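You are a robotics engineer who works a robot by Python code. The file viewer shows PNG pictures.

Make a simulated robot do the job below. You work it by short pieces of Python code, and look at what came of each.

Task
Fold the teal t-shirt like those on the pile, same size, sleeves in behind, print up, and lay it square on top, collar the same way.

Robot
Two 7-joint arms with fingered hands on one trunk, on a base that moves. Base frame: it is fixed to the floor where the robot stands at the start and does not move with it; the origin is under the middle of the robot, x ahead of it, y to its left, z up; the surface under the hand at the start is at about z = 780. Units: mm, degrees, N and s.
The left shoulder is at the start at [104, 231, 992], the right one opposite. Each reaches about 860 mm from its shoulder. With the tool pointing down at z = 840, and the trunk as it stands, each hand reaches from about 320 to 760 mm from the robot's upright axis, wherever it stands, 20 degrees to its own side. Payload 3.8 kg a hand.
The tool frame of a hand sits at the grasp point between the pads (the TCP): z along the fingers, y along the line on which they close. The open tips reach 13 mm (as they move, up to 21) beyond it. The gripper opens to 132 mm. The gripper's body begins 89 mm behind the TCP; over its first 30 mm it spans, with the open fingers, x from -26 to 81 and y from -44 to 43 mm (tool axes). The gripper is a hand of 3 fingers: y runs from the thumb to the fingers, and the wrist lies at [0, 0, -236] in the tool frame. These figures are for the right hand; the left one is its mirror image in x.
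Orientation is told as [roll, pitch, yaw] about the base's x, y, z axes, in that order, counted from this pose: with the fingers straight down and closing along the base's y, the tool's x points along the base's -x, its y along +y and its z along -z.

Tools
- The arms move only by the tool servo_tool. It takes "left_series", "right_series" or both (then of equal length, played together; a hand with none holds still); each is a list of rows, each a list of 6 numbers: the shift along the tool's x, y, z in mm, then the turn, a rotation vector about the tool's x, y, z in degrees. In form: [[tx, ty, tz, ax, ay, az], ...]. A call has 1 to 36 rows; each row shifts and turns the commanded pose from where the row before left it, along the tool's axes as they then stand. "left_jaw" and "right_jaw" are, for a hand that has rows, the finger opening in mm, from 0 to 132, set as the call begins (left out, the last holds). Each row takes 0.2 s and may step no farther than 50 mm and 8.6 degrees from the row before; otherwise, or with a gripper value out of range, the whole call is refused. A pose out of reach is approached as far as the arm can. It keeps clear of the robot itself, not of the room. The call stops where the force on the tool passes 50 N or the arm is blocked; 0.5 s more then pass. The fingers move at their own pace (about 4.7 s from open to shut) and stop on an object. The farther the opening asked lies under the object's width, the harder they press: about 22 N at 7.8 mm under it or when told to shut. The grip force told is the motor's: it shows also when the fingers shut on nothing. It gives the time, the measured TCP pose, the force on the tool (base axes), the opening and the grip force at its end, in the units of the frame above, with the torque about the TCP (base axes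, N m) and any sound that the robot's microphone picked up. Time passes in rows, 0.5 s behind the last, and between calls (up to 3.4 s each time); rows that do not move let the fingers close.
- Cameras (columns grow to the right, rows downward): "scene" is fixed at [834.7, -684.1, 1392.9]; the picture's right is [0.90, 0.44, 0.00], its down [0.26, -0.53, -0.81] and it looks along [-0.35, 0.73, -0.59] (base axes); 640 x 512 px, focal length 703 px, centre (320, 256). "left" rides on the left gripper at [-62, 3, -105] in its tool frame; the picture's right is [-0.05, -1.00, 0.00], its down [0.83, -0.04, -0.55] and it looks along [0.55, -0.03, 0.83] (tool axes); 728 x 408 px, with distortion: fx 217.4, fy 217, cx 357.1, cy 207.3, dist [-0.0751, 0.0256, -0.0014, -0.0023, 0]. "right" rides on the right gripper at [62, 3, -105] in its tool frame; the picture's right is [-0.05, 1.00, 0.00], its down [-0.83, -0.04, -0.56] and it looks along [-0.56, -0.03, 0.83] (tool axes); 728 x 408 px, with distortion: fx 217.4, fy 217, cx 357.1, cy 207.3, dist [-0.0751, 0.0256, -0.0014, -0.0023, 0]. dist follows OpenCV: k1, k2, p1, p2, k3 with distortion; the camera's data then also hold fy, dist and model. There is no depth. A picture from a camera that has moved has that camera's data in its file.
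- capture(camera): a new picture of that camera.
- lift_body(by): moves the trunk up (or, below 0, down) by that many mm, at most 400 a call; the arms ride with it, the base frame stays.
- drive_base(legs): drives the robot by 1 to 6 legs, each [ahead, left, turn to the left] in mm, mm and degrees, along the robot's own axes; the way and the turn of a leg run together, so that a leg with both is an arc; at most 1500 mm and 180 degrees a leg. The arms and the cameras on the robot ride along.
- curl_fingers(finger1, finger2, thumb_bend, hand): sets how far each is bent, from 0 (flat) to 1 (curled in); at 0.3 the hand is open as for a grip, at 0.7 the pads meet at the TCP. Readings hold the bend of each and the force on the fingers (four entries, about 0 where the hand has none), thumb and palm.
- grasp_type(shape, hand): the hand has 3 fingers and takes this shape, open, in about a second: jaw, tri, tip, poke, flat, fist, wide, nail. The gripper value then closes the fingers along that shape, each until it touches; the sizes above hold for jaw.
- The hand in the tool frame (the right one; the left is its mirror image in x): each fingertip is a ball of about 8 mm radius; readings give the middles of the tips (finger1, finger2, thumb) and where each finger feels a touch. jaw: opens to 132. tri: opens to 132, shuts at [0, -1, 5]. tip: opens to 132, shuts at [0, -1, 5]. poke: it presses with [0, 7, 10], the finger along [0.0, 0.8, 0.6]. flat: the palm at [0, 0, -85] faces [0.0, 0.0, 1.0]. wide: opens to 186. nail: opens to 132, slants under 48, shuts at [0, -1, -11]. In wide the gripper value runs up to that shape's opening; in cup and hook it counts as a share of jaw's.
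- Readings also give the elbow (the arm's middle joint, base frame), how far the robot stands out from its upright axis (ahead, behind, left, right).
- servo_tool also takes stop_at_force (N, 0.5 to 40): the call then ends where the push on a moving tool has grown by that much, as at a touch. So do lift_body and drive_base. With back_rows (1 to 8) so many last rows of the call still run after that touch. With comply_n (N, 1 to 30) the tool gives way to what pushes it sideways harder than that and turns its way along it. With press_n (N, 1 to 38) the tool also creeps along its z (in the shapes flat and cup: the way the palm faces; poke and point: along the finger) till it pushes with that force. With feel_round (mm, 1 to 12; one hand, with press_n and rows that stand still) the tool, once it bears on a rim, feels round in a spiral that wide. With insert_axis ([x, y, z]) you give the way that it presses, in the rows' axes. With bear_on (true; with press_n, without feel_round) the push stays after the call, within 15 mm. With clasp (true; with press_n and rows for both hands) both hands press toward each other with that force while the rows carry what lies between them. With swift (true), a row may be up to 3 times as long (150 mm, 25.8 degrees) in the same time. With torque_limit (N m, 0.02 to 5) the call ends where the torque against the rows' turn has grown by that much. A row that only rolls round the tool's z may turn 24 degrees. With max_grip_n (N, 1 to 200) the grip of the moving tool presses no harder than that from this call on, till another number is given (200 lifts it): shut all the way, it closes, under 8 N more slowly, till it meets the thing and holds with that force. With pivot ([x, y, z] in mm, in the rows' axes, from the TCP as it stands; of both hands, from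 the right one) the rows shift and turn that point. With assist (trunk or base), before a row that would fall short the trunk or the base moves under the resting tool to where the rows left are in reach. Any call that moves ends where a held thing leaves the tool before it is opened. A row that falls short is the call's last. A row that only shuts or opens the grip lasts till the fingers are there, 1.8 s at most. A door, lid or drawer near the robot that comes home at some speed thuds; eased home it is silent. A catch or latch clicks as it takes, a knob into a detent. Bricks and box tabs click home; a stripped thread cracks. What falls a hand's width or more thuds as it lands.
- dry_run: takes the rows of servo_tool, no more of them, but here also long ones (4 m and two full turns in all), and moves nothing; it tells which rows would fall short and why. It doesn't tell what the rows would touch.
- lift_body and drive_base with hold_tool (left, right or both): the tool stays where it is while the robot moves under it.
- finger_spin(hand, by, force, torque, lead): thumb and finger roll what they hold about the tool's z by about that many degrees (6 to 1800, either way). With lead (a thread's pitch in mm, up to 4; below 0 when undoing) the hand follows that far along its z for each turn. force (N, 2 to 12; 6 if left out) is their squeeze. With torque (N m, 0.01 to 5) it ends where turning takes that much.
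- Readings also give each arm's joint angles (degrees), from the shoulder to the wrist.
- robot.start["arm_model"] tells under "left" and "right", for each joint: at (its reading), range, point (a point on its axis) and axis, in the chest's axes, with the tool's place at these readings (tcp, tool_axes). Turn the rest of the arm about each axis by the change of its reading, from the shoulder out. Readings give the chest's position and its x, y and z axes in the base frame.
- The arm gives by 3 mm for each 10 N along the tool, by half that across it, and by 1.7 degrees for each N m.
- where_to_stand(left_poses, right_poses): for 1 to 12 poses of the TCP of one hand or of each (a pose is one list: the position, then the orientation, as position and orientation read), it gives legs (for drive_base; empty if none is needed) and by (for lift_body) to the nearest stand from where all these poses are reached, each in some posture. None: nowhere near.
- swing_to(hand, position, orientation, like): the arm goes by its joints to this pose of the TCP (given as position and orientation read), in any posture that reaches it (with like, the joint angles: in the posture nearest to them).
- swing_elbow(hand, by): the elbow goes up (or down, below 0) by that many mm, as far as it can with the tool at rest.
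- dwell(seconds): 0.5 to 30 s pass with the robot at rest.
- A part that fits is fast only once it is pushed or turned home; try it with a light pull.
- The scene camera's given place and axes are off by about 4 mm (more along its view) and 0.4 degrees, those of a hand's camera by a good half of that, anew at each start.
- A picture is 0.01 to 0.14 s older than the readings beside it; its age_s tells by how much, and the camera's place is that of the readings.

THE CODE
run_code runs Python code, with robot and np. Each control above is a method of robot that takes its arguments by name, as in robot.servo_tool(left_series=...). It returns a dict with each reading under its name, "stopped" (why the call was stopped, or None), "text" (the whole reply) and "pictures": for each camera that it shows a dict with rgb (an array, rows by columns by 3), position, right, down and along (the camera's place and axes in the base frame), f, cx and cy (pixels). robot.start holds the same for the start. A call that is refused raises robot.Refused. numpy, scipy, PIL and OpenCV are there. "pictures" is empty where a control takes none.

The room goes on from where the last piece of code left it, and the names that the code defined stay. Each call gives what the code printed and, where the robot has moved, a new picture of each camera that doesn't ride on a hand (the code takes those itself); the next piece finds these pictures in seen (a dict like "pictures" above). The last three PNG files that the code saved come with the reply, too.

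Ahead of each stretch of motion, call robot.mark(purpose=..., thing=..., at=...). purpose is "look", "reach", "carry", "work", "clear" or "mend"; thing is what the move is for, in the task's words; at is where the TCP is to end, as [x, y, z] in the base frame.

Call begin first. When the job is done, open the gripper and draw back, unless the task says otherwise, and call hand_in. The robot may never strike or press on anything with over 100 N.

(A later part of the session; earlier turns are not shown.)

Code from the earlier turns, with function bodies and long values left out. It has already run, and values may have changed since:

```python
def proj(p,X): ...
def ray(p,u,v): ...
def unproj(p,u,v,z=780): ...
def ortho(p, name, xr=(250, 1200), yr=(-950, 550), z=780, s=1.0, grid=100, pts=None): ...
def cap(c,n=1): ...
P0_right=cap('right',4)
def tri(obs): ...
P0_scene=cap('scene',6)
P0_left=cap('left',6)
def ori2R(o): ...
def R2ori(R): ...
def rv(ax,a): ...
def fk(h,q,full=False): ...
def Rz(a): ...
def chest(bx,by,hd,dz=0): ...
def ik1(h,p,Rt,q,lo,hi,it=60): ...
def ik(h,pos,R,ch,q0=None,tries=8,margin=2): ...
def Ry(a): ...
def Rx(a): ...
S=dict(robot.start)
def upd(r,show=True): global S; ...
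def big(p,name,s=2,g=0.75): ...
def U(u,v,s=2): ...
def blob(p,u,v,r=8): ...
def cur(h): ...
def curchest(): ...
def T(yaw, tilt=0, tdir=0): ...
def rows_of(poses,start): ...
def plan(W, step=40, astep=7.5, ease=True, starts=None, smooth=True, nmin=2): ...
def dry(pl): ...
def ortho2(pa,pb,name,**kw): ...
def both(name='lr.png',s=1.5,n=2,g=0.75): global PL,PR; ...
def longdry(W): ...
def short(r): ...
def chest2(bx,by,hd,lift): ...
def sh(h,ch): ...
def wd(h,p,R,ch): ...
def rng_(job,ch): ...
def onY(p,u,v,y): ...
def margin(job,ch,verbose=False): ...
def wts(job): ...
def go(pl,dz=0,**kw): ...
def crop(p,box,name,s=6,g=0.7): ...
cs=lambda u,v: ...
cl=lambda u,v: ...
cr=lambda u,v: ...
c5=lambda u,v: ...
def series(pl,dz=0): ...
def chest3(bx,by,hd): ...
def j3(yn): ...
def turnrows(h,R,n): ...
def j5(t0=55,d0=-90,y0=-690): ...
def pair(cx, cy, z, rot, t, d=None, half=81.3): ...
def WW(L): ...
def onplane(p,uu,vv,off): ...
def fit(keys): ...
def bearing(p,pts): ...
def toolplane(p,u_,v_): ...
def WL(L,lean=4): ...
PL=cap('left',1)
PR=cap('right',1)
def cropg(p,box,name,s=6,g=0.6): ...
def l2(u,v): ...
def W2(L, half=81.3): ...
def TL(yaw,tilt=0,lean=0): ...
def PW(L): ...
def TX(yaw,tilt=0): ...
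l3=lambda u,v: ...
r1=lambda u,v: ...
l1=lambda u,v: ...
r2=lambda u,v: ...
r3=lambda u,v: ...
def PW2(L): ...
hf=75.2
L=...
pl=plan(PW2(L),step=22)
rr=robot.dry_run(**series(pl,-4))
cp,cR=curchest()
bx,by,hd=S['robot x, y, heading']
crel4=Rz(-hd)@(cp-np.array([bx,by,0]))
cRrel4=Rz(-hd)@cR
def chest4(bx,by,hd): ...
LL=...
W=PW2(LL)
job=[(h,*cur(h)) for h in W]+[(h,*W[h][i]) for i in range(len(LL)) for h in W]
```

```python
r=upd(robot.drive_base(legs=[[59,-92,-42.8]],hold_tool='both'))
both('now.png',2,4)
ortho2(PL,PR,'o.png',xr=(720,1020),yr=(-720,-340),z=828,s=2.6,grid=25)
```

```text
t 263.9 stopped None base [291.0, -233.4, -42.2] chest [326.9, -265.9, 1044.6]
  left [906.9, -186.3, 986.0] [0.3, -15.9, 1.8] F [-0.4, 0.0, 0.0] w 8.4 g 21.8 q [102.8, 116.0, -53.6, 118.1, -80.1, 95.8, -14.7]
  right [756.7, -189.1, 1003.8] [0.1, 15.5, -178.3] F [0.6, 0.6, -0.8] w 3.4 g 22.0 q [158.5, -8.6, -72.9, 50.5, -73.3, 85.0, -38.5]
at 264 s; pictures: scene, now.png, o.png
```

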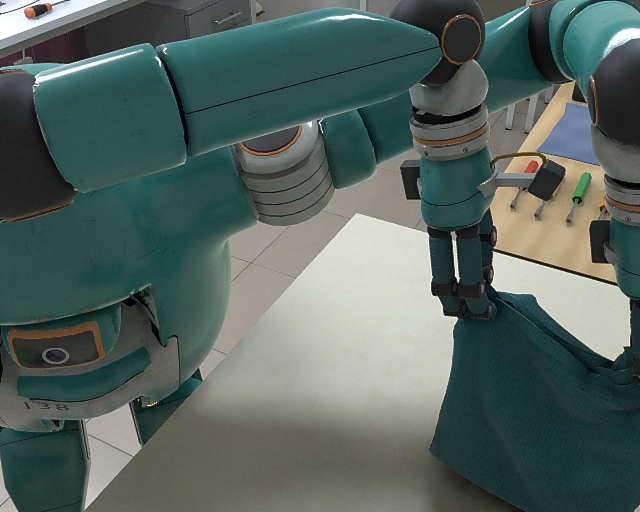

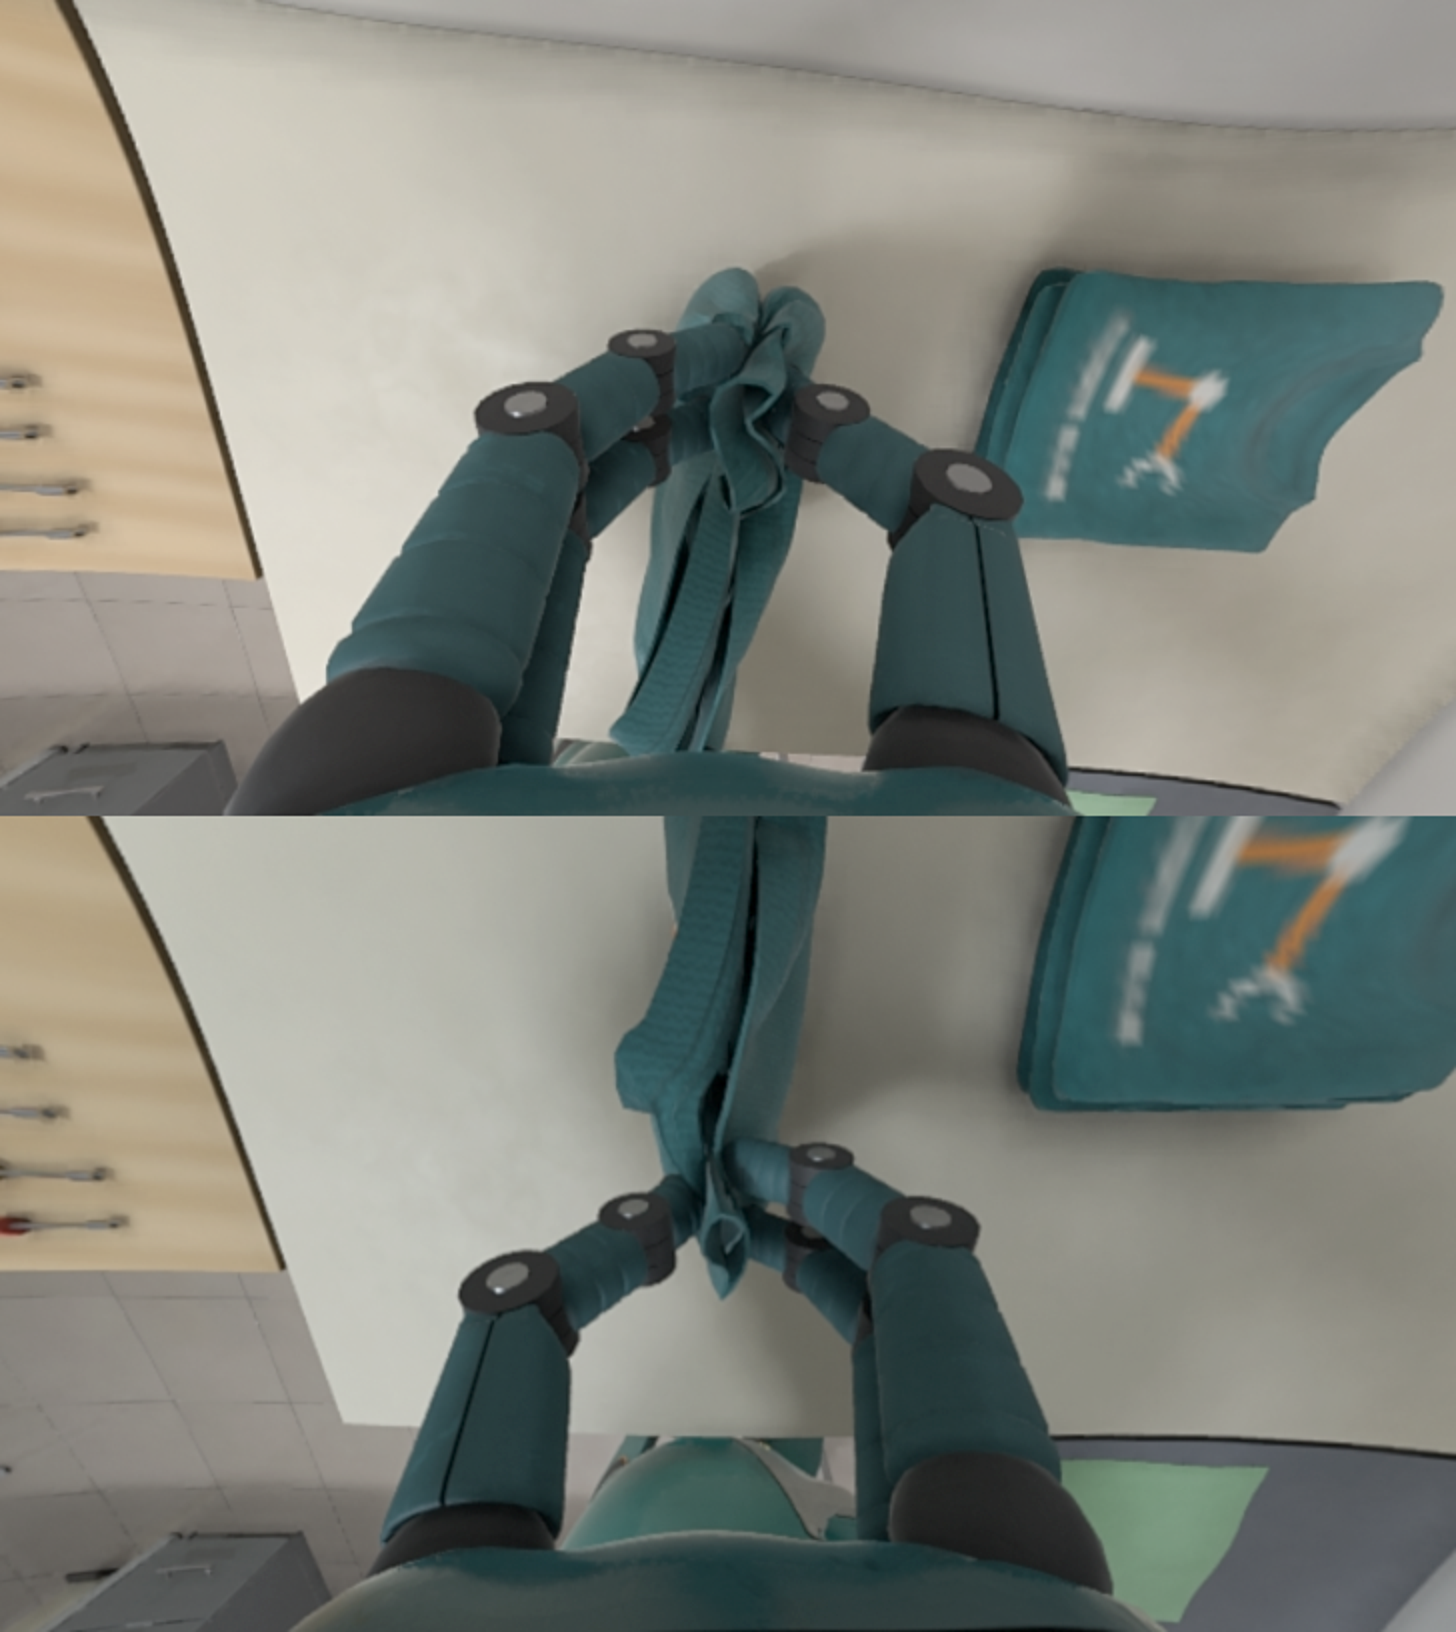

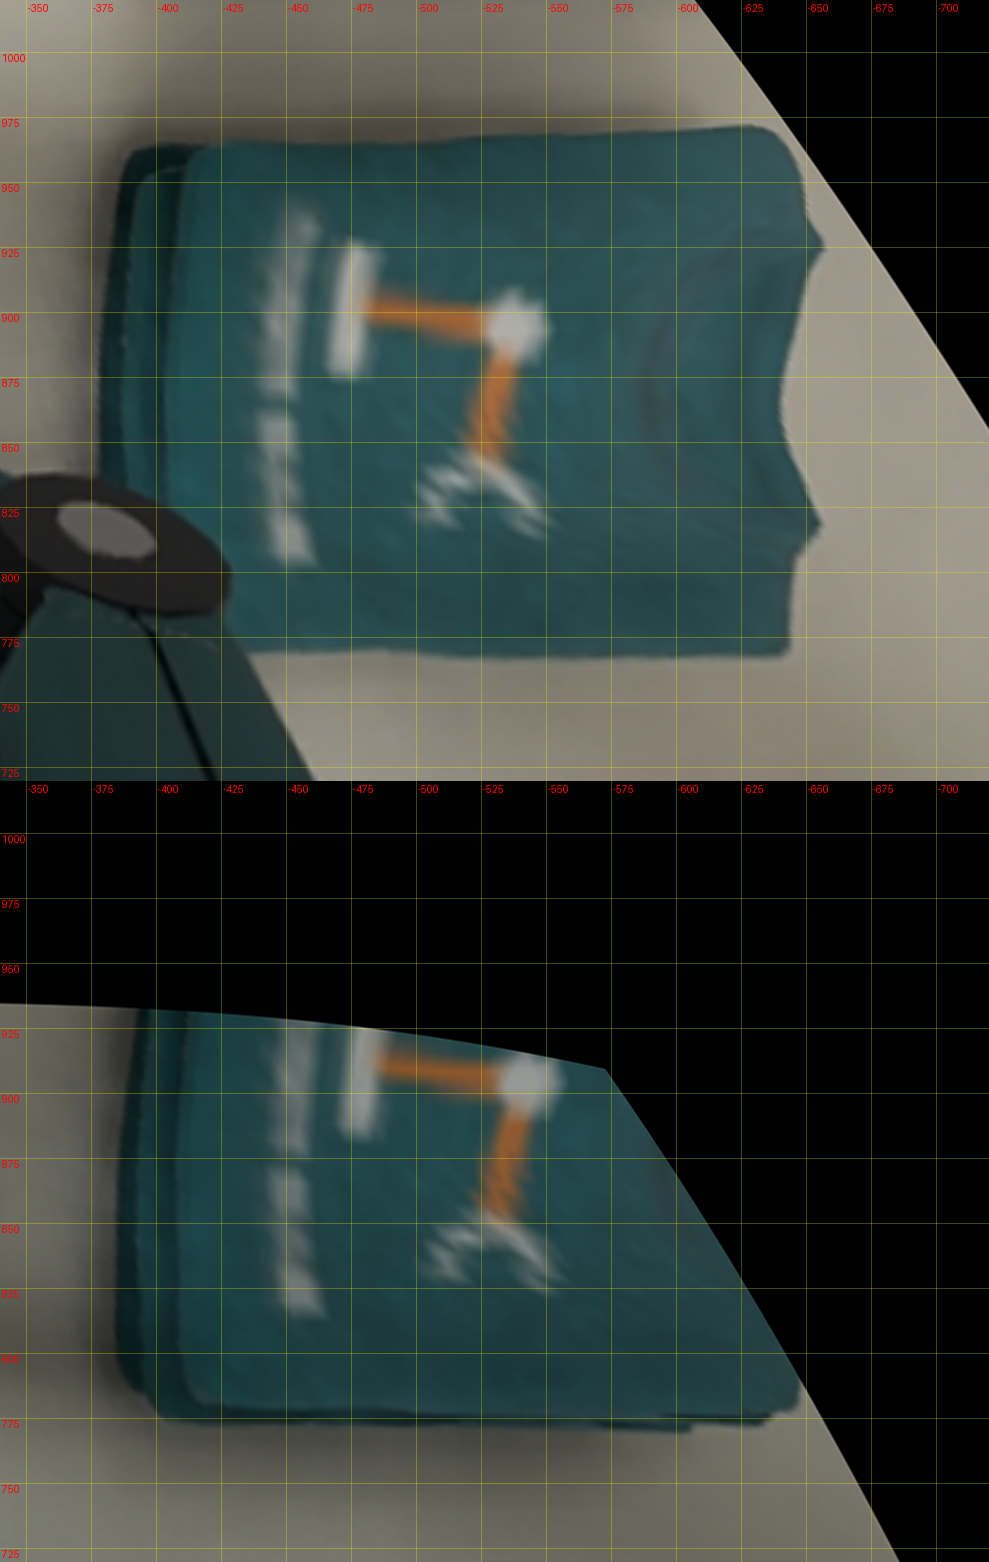

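```python
LL=[(846,-250,1045,1.5,-3,16,hf,0,0,11),(866,-350,1064,1,-4,15,hf,0,0,11),(873,-408,1048,.5,-4,15,hf,0,0,10),(873,-440,1018,1,-5,15,hf,0,0,9),(873,-495,974,1.5,-5,15,hf,0,0,7),(873,-556,918,2.5,-5,15,hf,0,0,4)]
pl=plan(PW2(LL),step=20)
rest=plan(PW2([(873,-600,868,3,-4,15,hf,0,0,0),(873,-655,862,3,12,15,hf,0,0,0)]),starts={h:pl[h][-1] for h in pl})
rr=robot.dry_run(**series({h:pl[h]+rest[h] for h in pl})); print(len(pl['left']),short(rr))
if 'every row' in rr['text']:
    robot.mark(purpose='carry',thing='teal t-shirt',at=[948,-596,868])
    go(pl)
    both('now.png',2,3)
    ortho2(PL,PR,'o.png',xr=(720,1020),yr=(-720,-340),z=845,s=2.6,grid=25)
```

```text
25 every row is in reach
t 269.7 stopped None base [291.0, -233.4, -42.2] chest [326.9, -265.8, 1044.8]
  left [949.2, -552.2, 915.6] [4.5, -15.1, 2.4] F [-0.1, 0.5, 0.1] w 8.1 g 21.9 q [127.4, 43.0, -86.4, 49.0, -91.7, 94.0, -12.5]
  right [797.9, -559.4, 922.8] [-4.4, 15.1, -177.2] F [0.5, 0.8, -0.3] w 3.4 g 21.4 q [129.2, 30.3, -76.9, 66.4, -80.4, 79.2, -70.5]
at 270 s; pictures: scene, now.png, o.png
```

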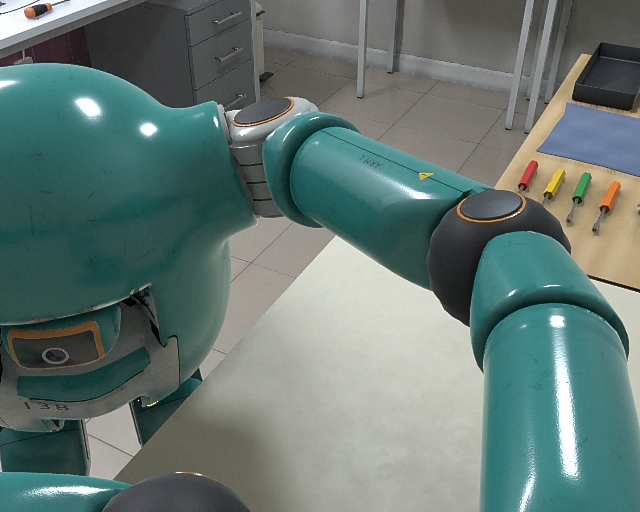

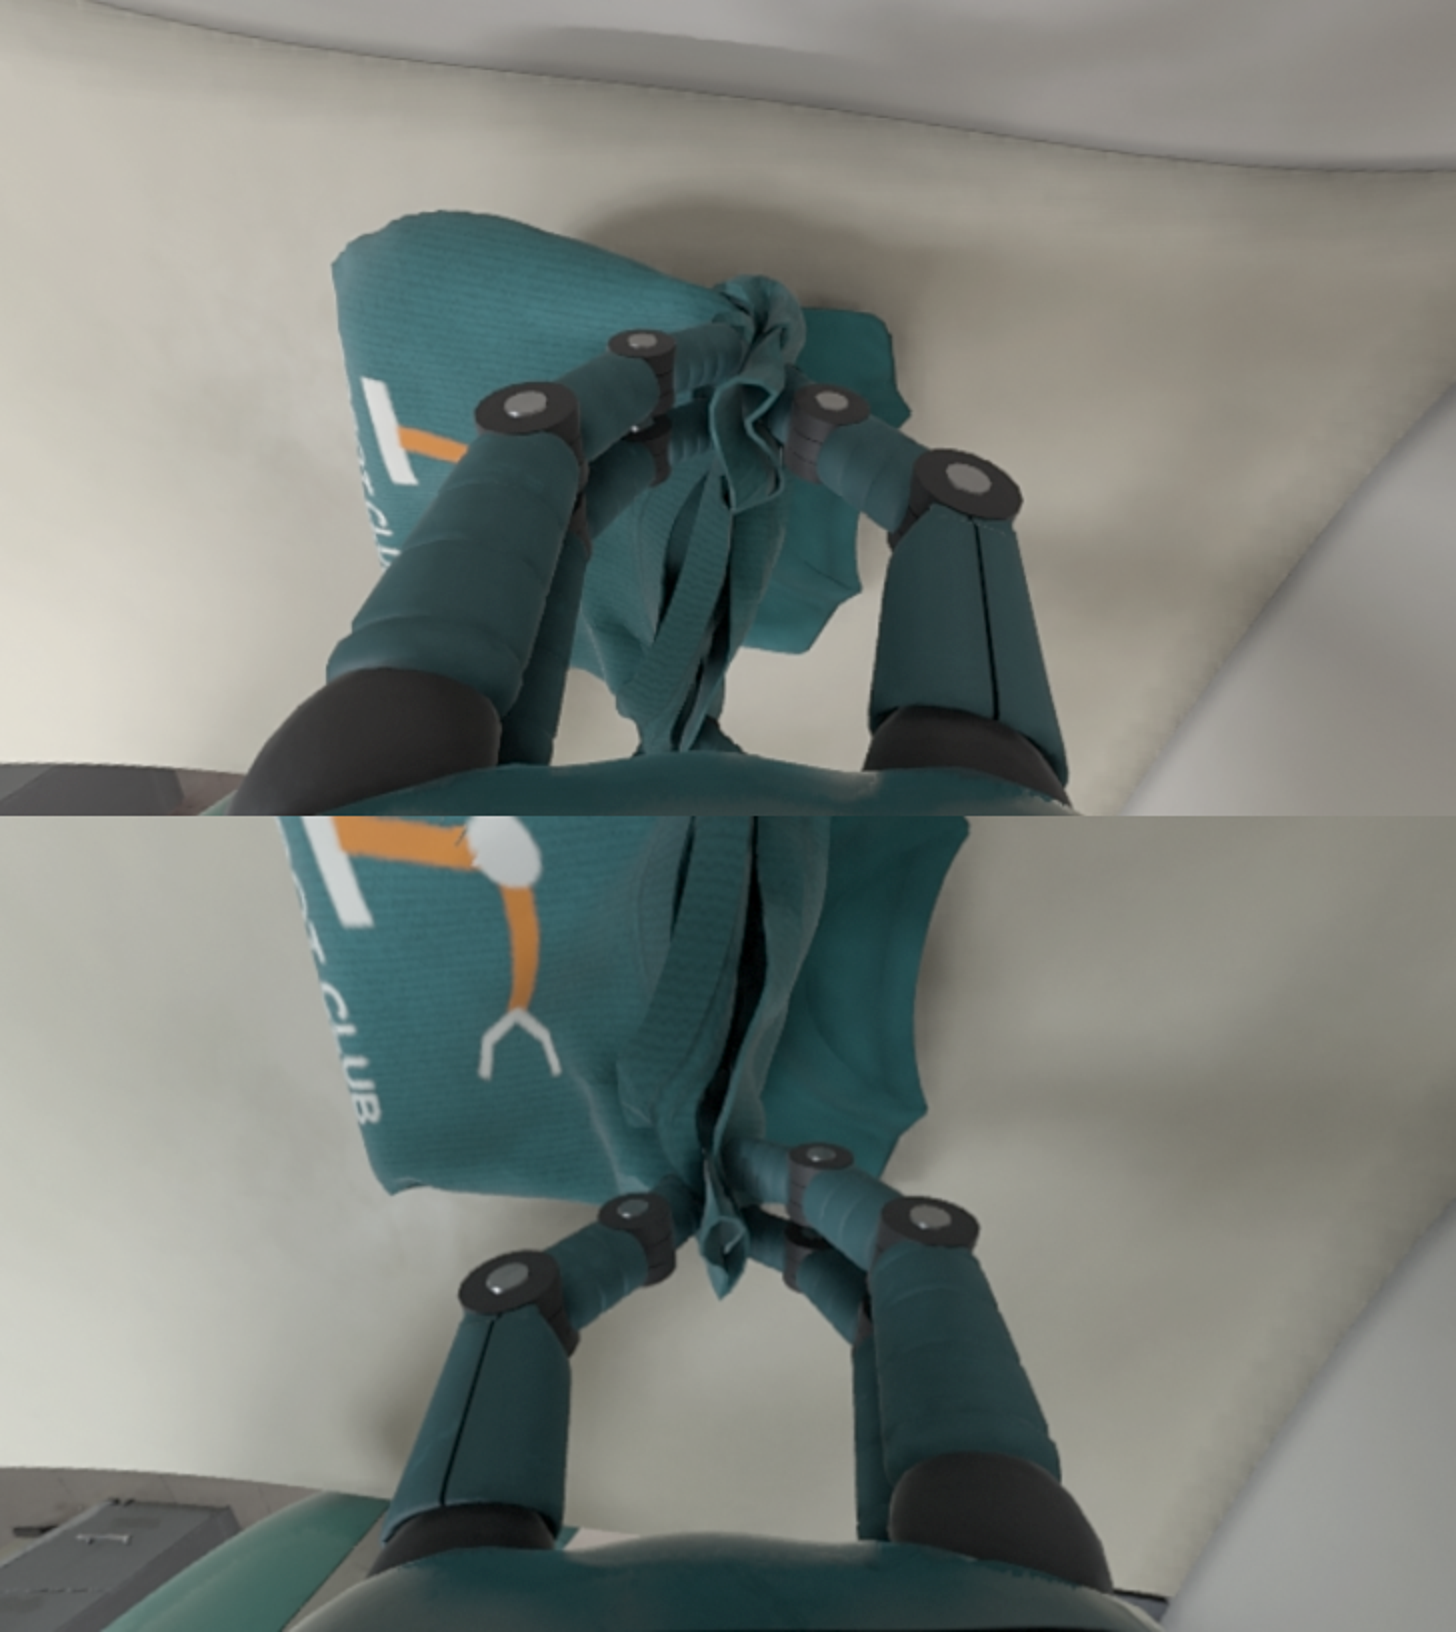

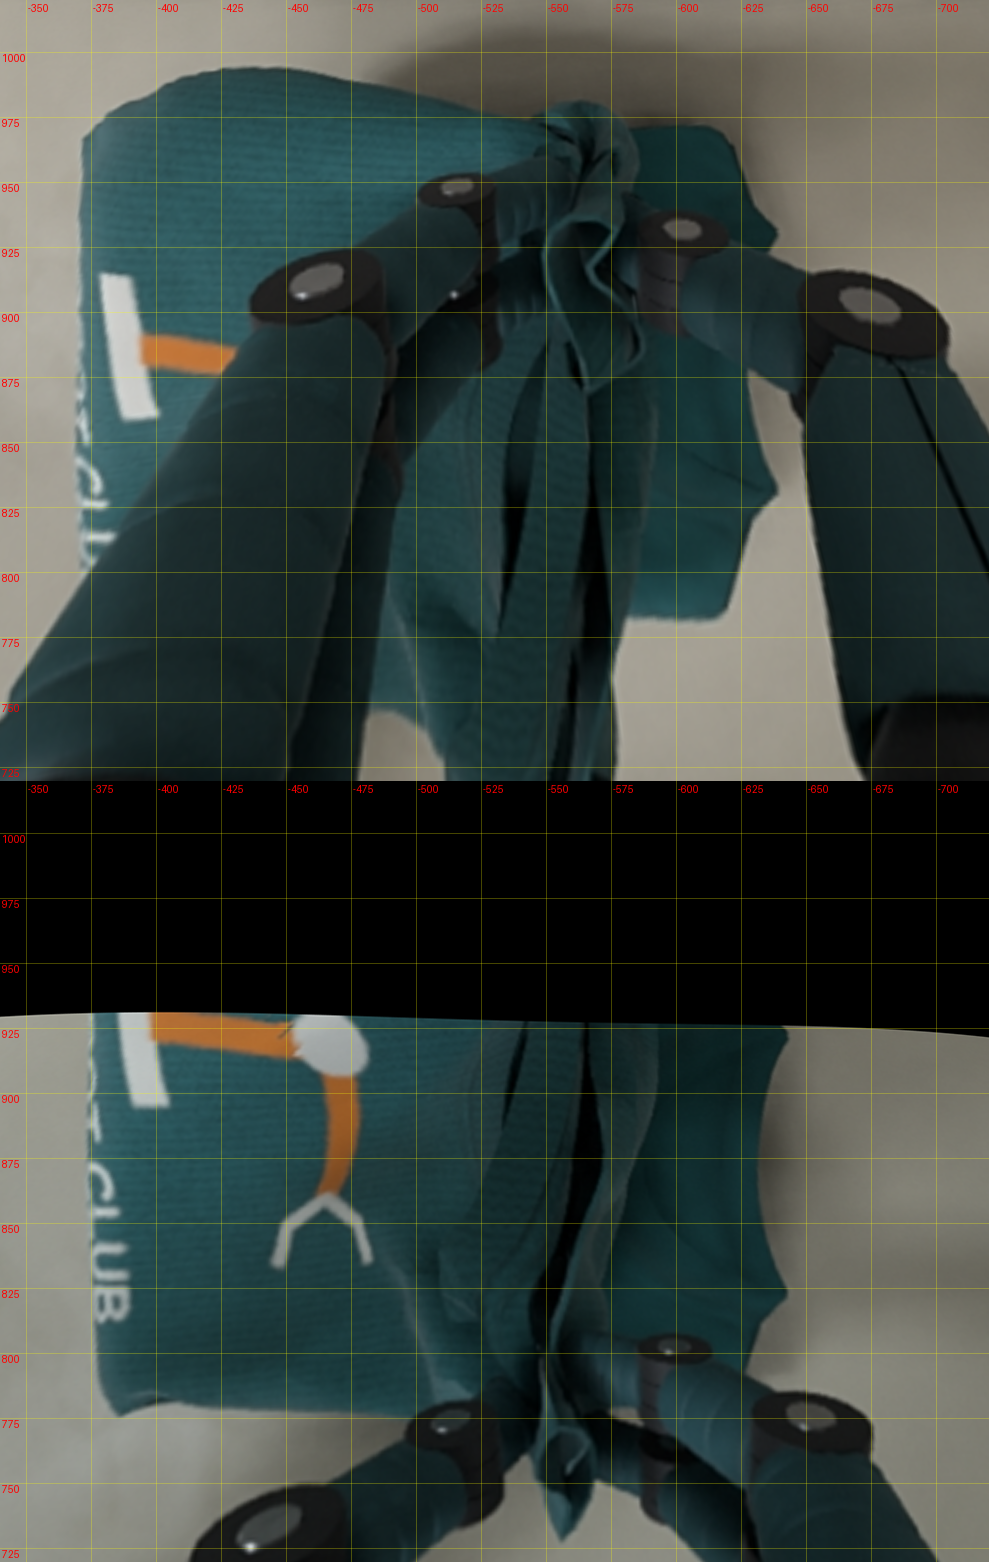

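```python
PR2=dict(PR); PR2['position']=PR['position']-np.array([8,-3,4.])
for n,a,b in [('base c1',(418,484),(372,925-816)),('base c2',(396,485),(343,928-816)),('C',(375,508),(335,1000-816))]:
    print(n,tri([(PL,*U(*a)),(PR2,*U(*b))]))
print(PL['position'],PR['position'])
for n,a in [('far fold corner',(333,265)),('bulge',(440,211)),('far mid',(600,250)),('fold mid',(355,440))]:
    print(n,[unproj(PL,*U(*a),z).round(0) for z in (845,860,875)])
for n,a in [('near fold corner',(392,1192-816)),('near mid',(520,1195-816)),('fold mid',(325,1000-816))]:
    print(n,[unproj(PR2,*U(*a),z).round(0) for z in (845,860,875)])
for n,a in [('pile tip far',(910,415)),('pile tip near',(861,590)),('pile far sh',(870,312)),('pile near sh',(805,652))]:
    print(n,[unproj(PL,*U(*a),z).round(0) for z in (820,828)])
```

```text
base c1 (array([ 877.4, -424.8,  871.1]), [1.6, 1.6])
base c2 (array([ 876.1, -415. ,  872.6]), [1.3, 1.3])
C (array([ 854.8, -393.7,  862.2]), [2.2, 2.2])
[ 981.6 -555.8 1033.3] [ 831.2 -569.  1040.1]
far fold corner [array([ 966., -373.,  845.]), array([ 968., -387.,  860.]), array([ 969., -402.,  875.])]
bulge [array([ 993., -426.,  845.]), array([ 992., -436.,  860.]), array([ 992., -447.,  875.])]
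far mid [array([ 984., -496.,  845.]), array([ 984., -500.,  860.]), array([ 984., -505.,  875.])]
fold mid [array([ 880., -369.,  845.]), array([ 888., -384.,  860.]), array([ 896., -399.,  875.])]
near fold corner [array([ 771., -388.,  845.]), array([ 775., -402.,  860.]), array([ 779., -416.,  875.])]
near mid [array([ 771., -456.,  845.]), array([ 775., -465.,  860.]), array([ 780., -474.,  875.])]
fold mid [array([ 858., -375.,  845.]), array([ 855., -390.,  860.]), array([ 852., -405.,  875.])]
pile tip far [array([ 923., -650.,  820.]), array([ 925., -646.,  828.])]
pile tip near [array([ 812., -650.,  820.]), array([ 818., -646.,  828.])]
pile far sh [array([ 971., -618.,  820.]), array([ 971., -616.,  828.])]
pile near sh [array([ 758., -626.,  820.]), array([ 766., -624.,  828.])]
at 270 s; pictures: none, as the robot has not moved
```

```python
for t,ln in ((-15,18),(-12,20),(-9,20),(-6,18),(-4,16)):
    LL=[(867,-582,890,2.5,(t-5)/2,(ln+15)/2,hf,0,0,2),(868,-596,861,2.5,t,ln,hf,0,0,0)]
    pl=plan(PW2(LL),step=14,astep=5); rr=robot.dry_run(**series(pl)); print(t,len(pl['left']),short(rr))
    if 'every row' in rr['text']: break
if 'every row' in rr['text']:
    go(pl)
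    both('now.png',2,3)
    ortho2(PL,PR,'o.png',xr=(720,1020),yr=(-720,-340),z=855,s=2.6,grid=25)
```

```text
-15 8 left hand would fall short: row 6, 7 (row 6: the arm is stretched; short by 9.0 mm and 1.0 degrees; no clear posture reaches the last pose from here; 
-12 8 every row is in reach
t 272.1 stopped None base [291.0, -233.4, -42.2] chest [326.7, -265.2, 1045.0]
  left [940.4, -590.6, 865.6] [10.8, -20.0, 2.7] F [0.3, 0.0, 8.5] w 8.4 g 21.9 q [124.7, 13.9, -91.8, 2.7, -95.5, 92.0, -28.7]
  right [792.5, -598.5, 866.1] [-10.9, 20.0, -177.8] F [0.0, 0.5, 3.1] w 3.4 g 22.1 q [119.1, 37.0, -74.9, 70.6, -81.0, 69.8, -77.3]
at 272 s; pictures: scene, now.png, o.png
```

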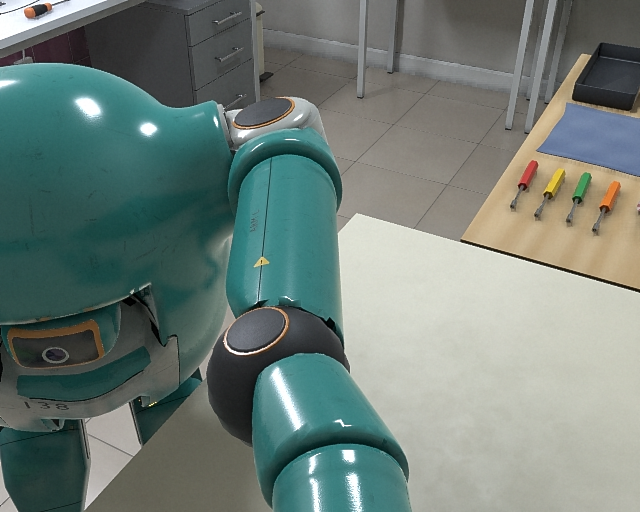

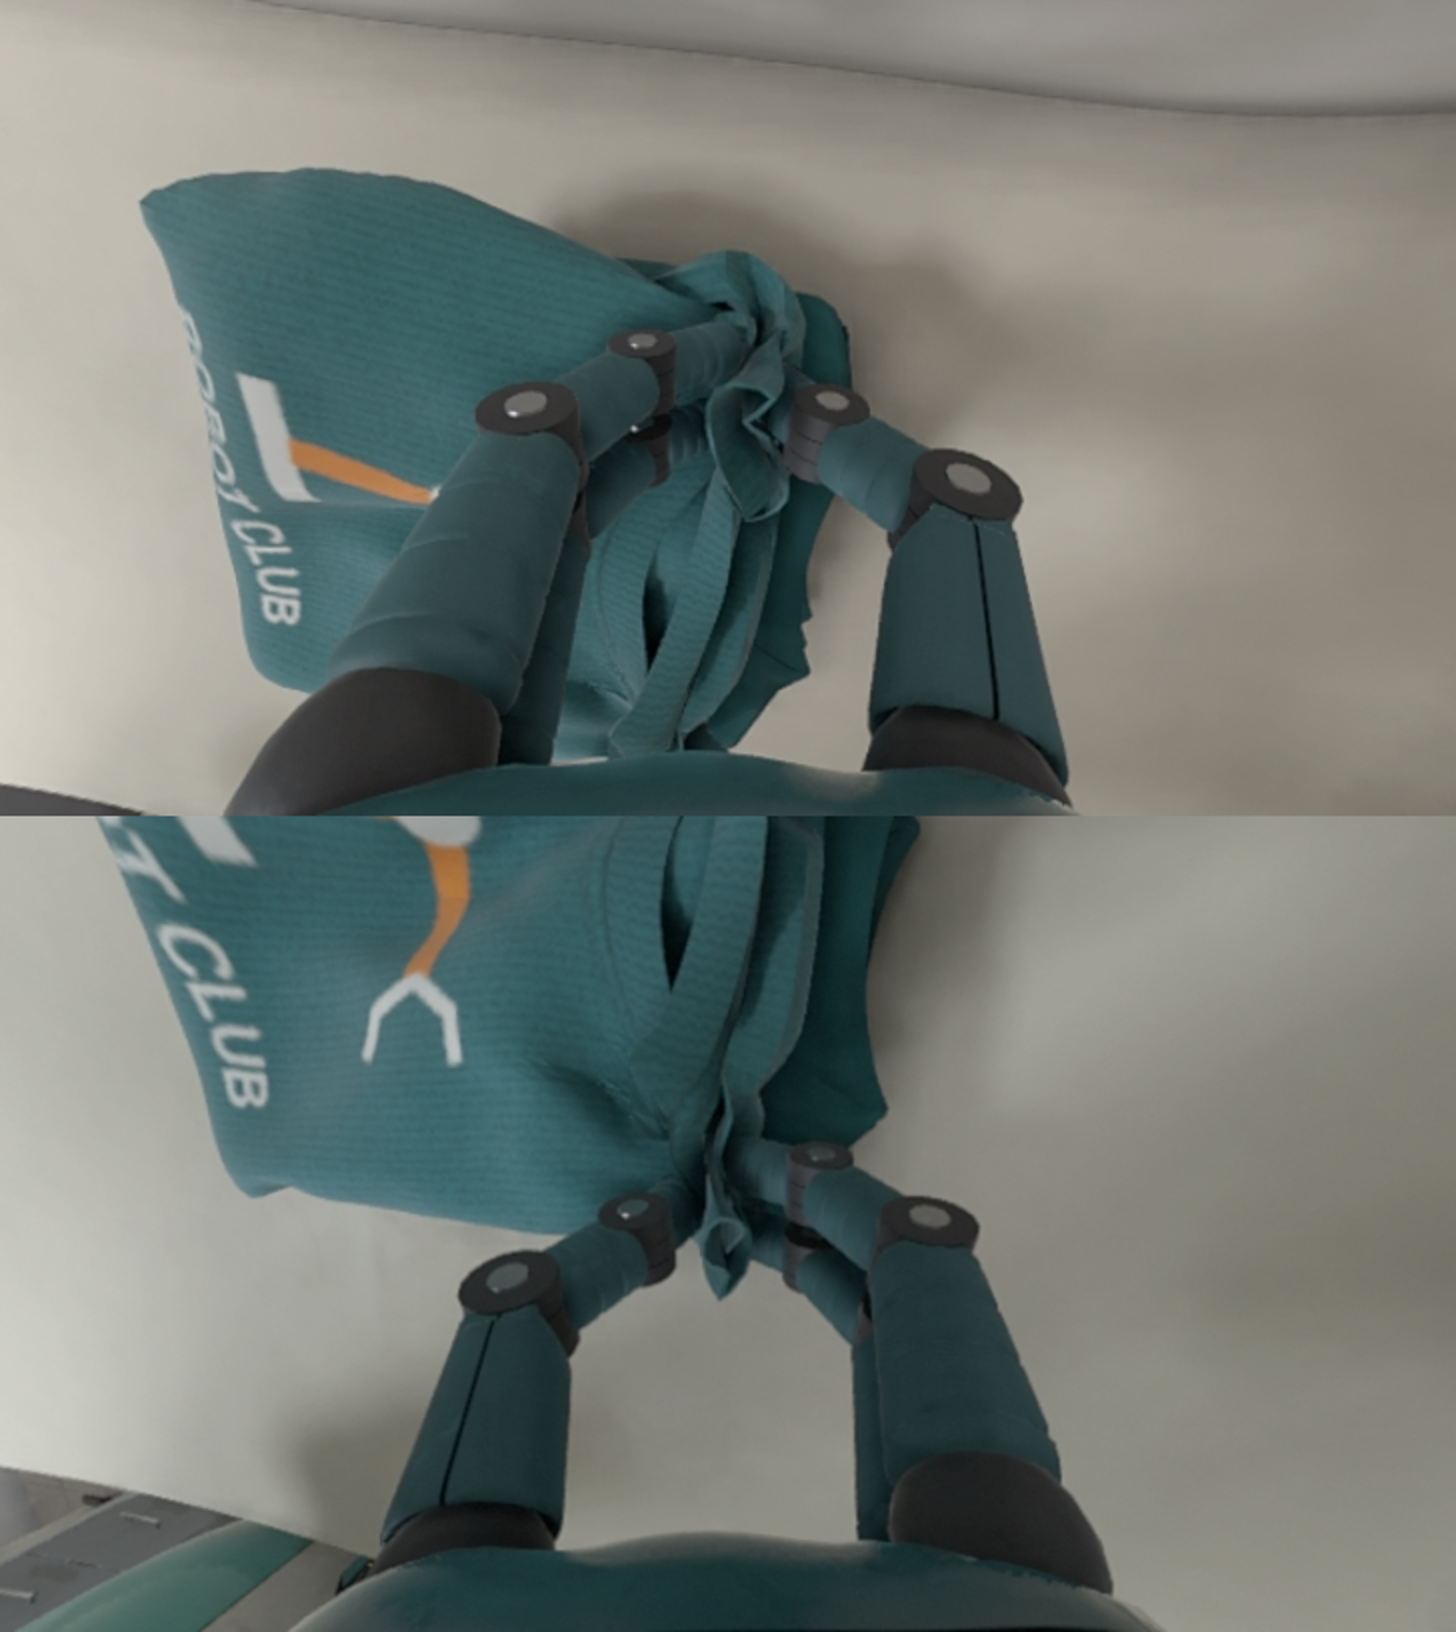

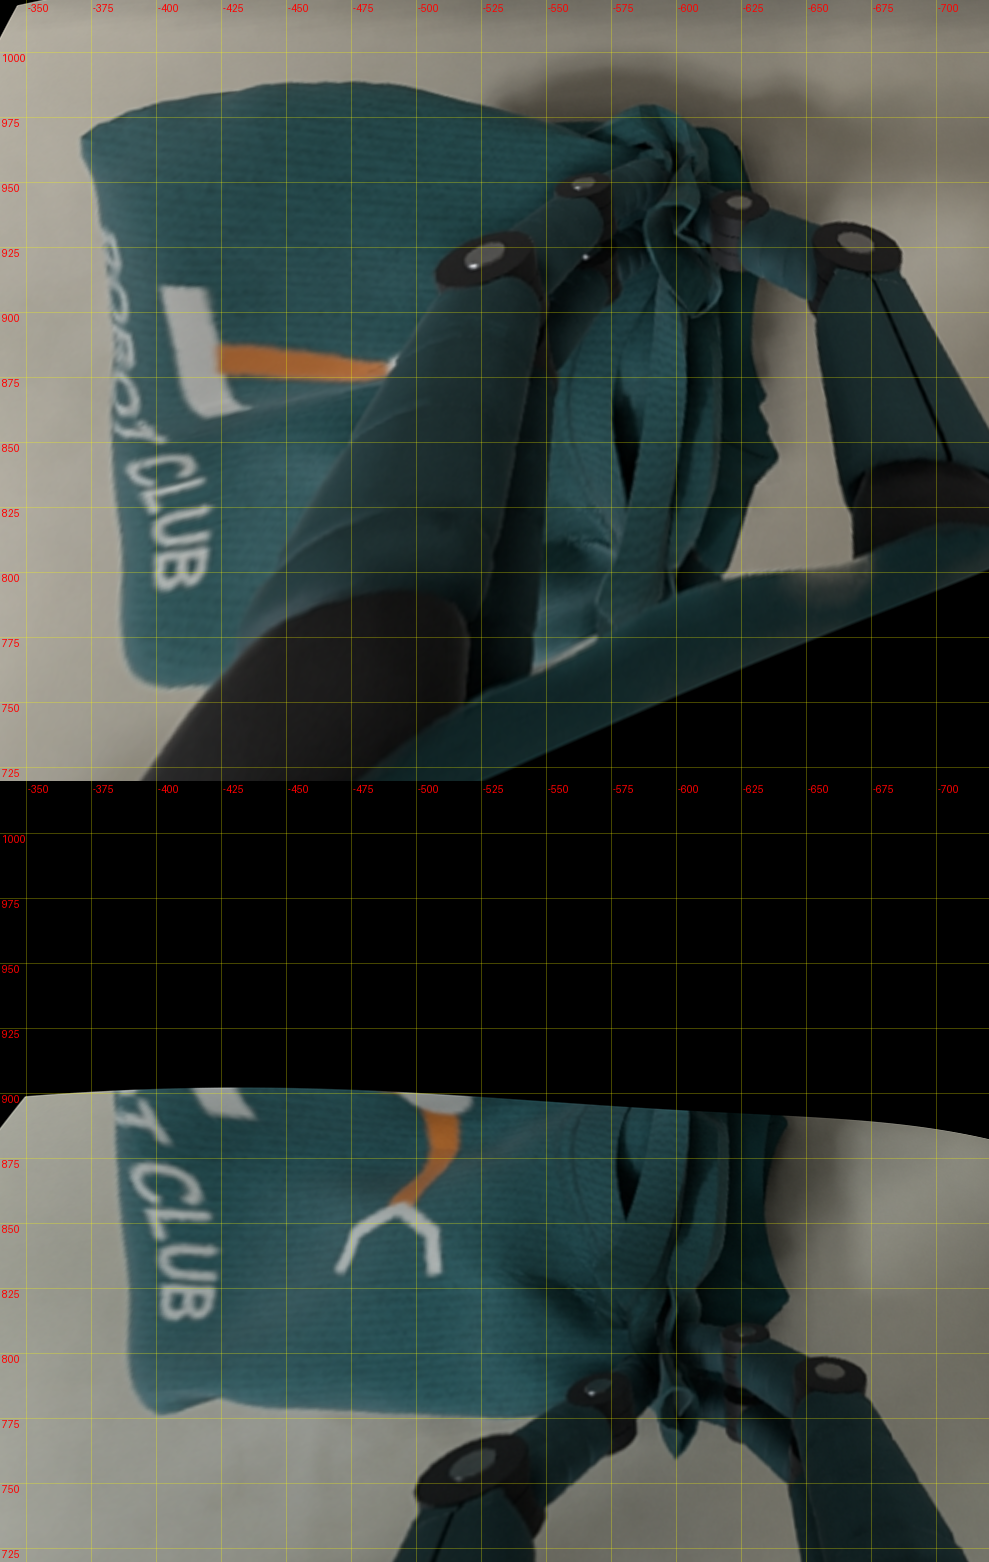

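```python
p1=plan(PW2([(867,-610,871,2.5,-6,20,hf,0,0,0)]),step=3,astep=5,ease=False)
st={h:p1[h][-1] for h in p1}
LL=[(867,-636,874,2.5,2,20,hf,0,0,0),(867,-666,875,2.5,11,20,hf,0,0,0),(867,-676,895,2.5,14,20,hf,0,0,0),(862,-620,965,2,8,17,hf+3,0,0,0),(852,-530,1000,1,2,12,hf+8,0,0,0)]
p2=plan(PW2(LL[:3]),step=13,astep=5,starts=st,ease=False)
p3=plan(PW2(LL[3:]),step=32,starts={h:p2[h][-1] for h in p2})
pl={h:p1[h]+p2[h]+p3[h] for h in p1}
dzz={'left':-4,'right':-2}
rr=robot.dry_run(**series(pl,dzz)); print(len(p1['left']),len(pl['left']),short(rr))
if 'every row' in rr['text']:
    robot.mark(purpose='clear',thing='teal t-shirt',at=[935,-528,1000])
    go(pl,dz=dzz,left_jaw=40,right_jaw=36)
    both('now.png',2,3)
    ortho2(PL,PR,'o.png',xr=(720,1020),yr=(-720,-340),z=858,s=2.6,grid=25)
```

```text
6 21 every row is in reach
t 276.9 stopped None base [291.0, -233.4, -42.2] chest [327.0, -265.8, 1045.0]
  left [936.9, -531.5, 1000.1] [-2.2, -11.7, 1.0] F [-0.1, -0.1, -0.1] w 39.1 g 0.1 q [133.5, 52.4, -82.6, 57.4, -86.1, 97.2, -13.6]
  right [769.0, -532.8, 1003.6] [2.1, 11.7, -178.6] F [0.1, 0.8, -0.4] w 36.3 g 0.2 q [139.2, 29.1, -75.9, 67.8, -78.7, 90.5, -62.6]
at 277 s; pictures: scene, now.png, o.png
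```

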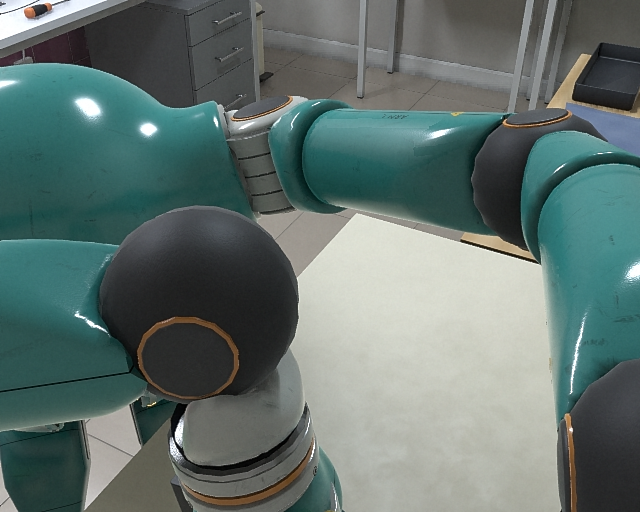

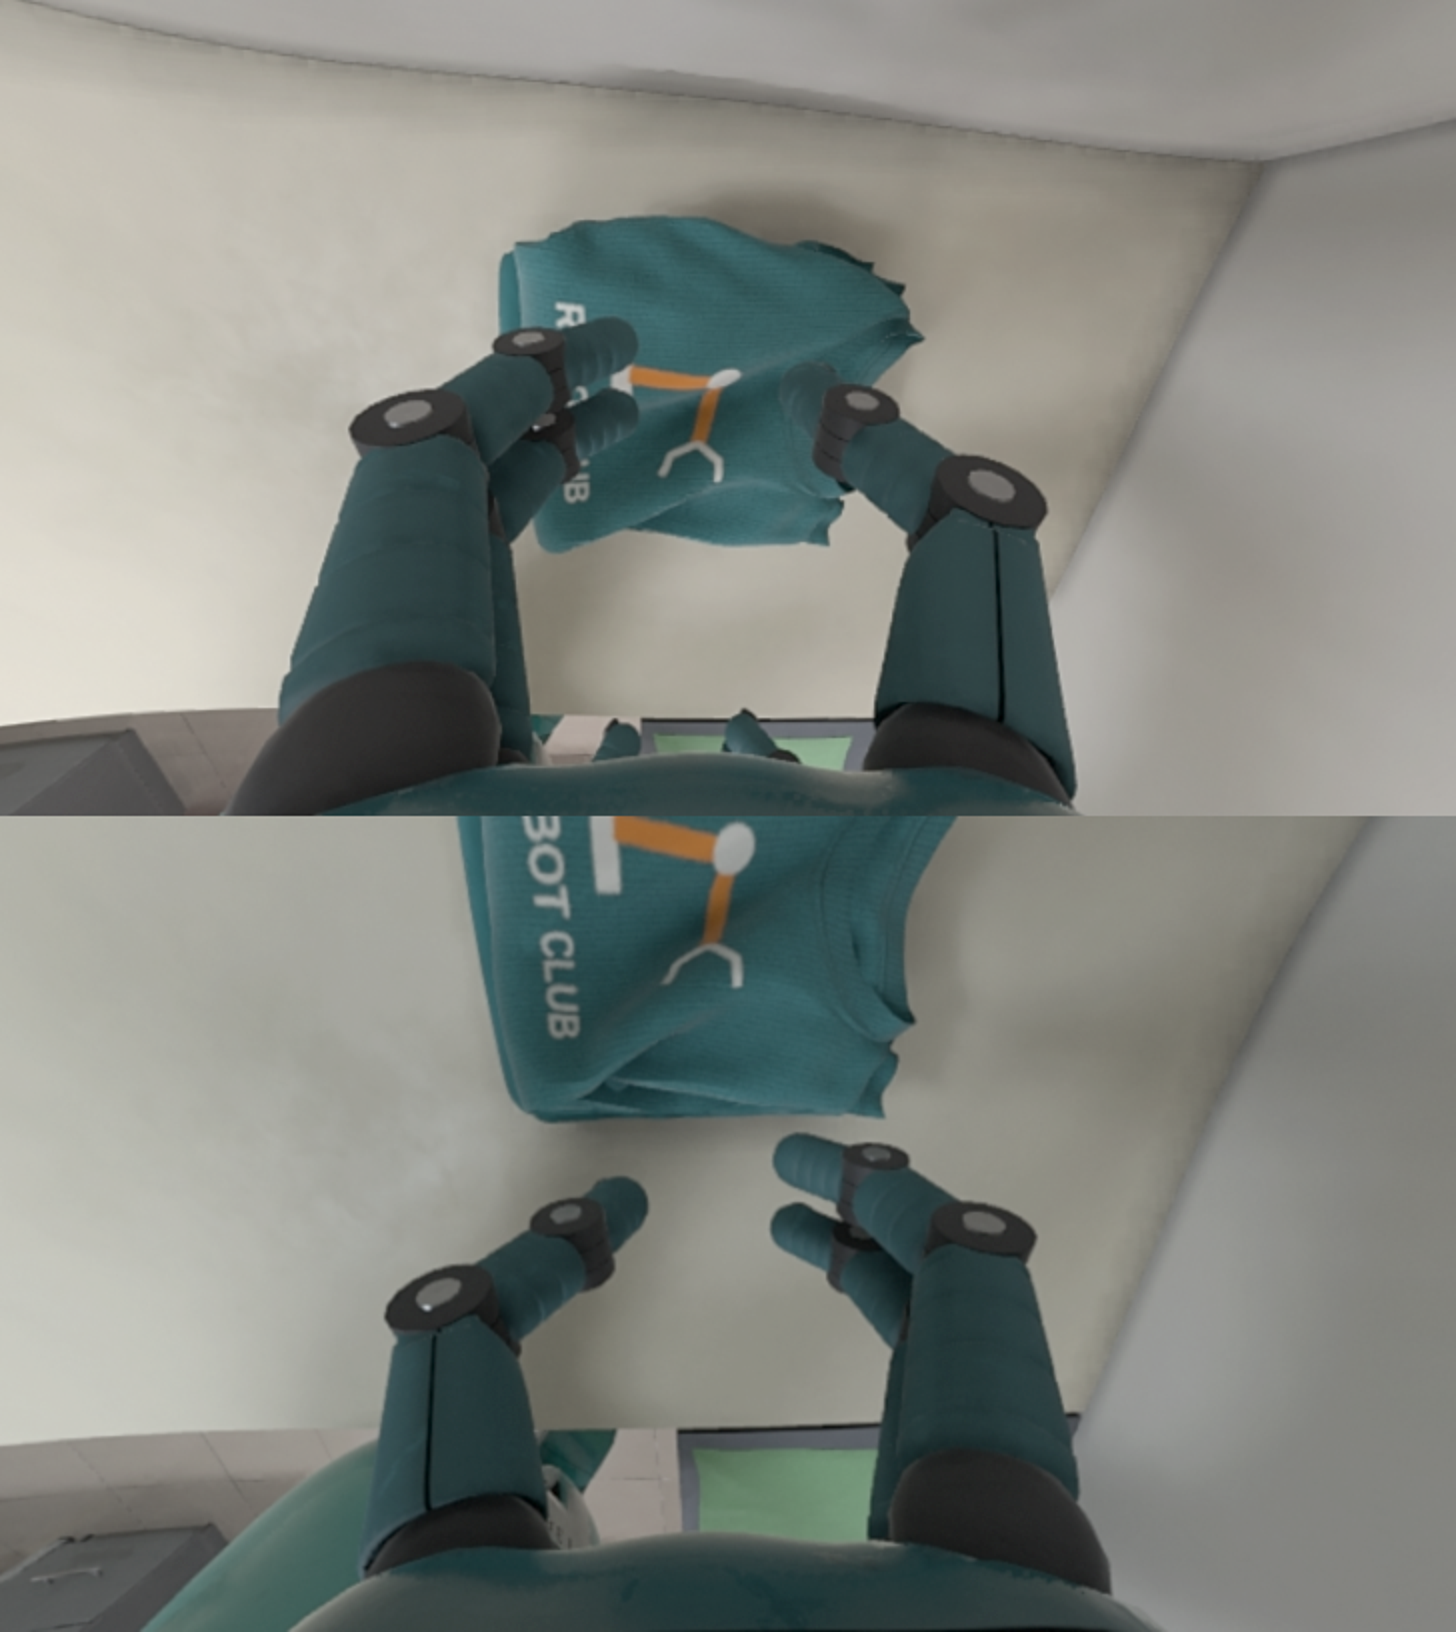

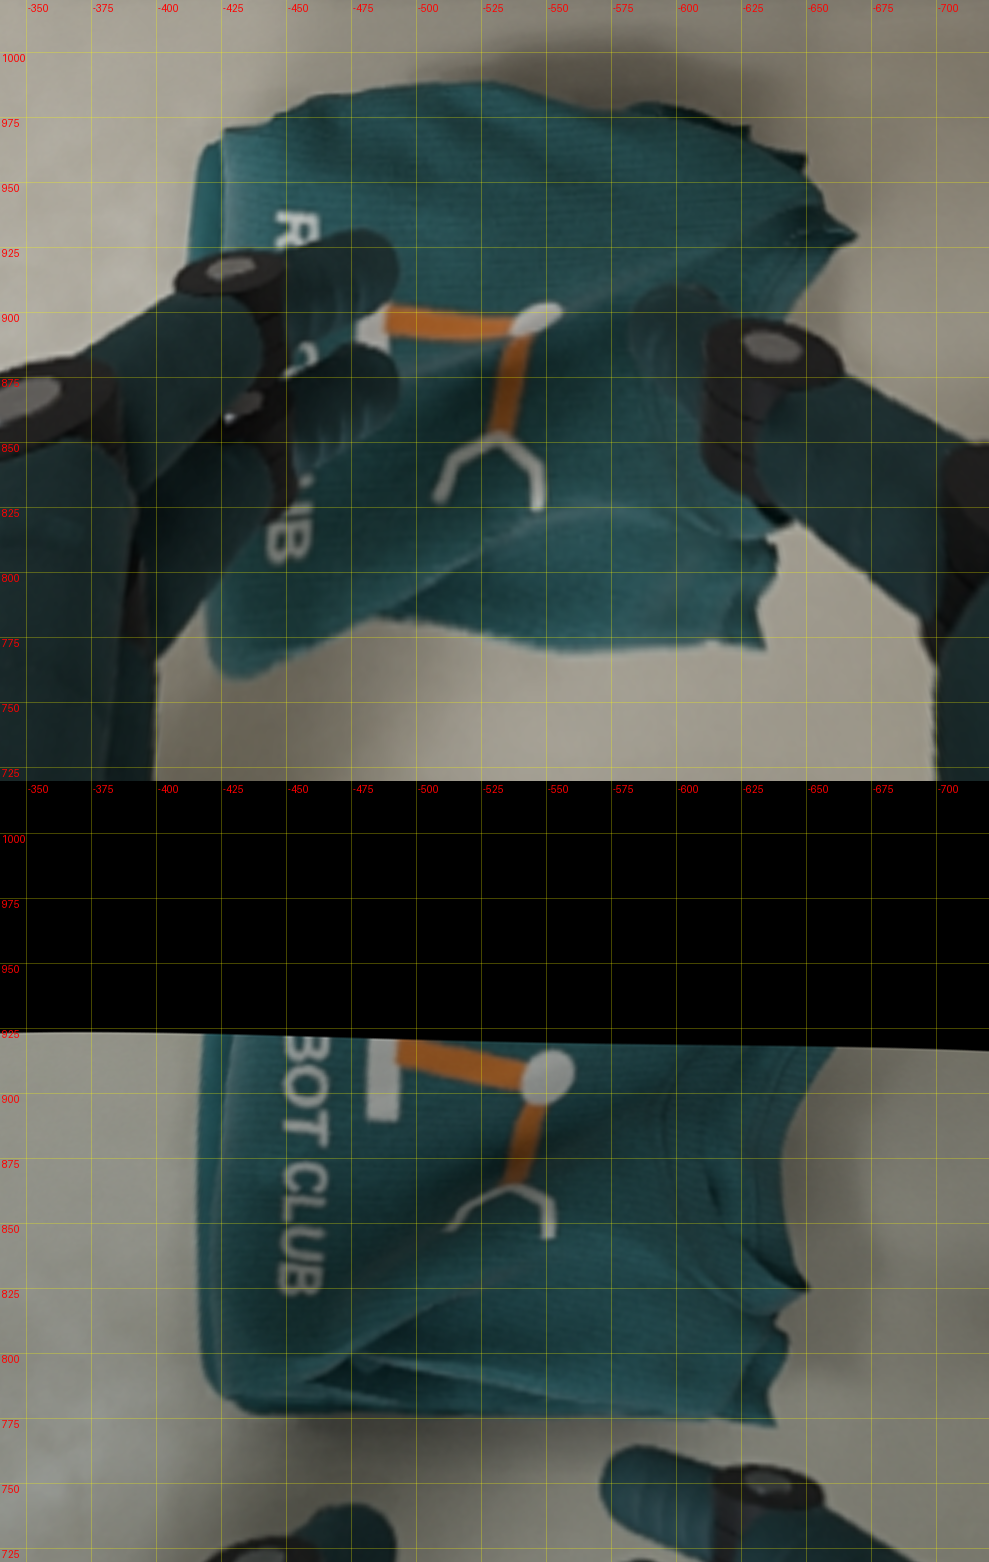

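```python
PLm,PRm=cap('left',6),cap('right',6)
cropg(PLm,(235,95,475,290),'c1.png',6,0.65)
cropg(PRm,(215,0,490,170),'c2.png',5,0.65)
PR2=dict(PRm); PR2['position']=PRm['position']-np.array([8,-3,4.])
for n,a,b in [('claw root',(698,443),(709,945-816)),('claw tip1',(662,474),(666,981-816)),('claw tip2',(718,481),(737,986-816)),('elbow',(724,380),(733,848-816)),('B',(577,500),(563,1037-816)),('near corner',(829,545),(884,1117-816)),('near tip',(858,490),(915,1022-816)),('fold near',(548,552),(528,1112-816))]:
    print(n,tri([(PLm,*U(*a)),(PR2,*U(*b))]))
print(PLm['position'],PRm['position'])
```

```text
claw root (array([ 854.6, -532.8,  862.4]), [0.7, 0.7])
claw tip1 (array([ 837.1, -510.6,  873.2]), [0.7, 0.7])
claw tip2 (array([ 833.7, -546. ,  874.1]), [0.3, 0.3])
elbow (array([ 896.7, -546.6,  858.9]), [0.3, 0.3])
B (array([ 813.7, -455.1,  870.1]), [0.7, 0.7])
near corner (array([ 763.5, -637.8,  848.5]), [0.5, 0.5])
near tip (array([ 816.8, -648.9,  853.4]), [0.5, 0.5])
fold near (array([ 777.5, -434.7,  879.4]), [0.2, 0.2])
[ 976.1 -523.6 1115.3] [ 808.2 -531.1 1119. ]
at 277 s; pictures: c1.png, c2.png
```

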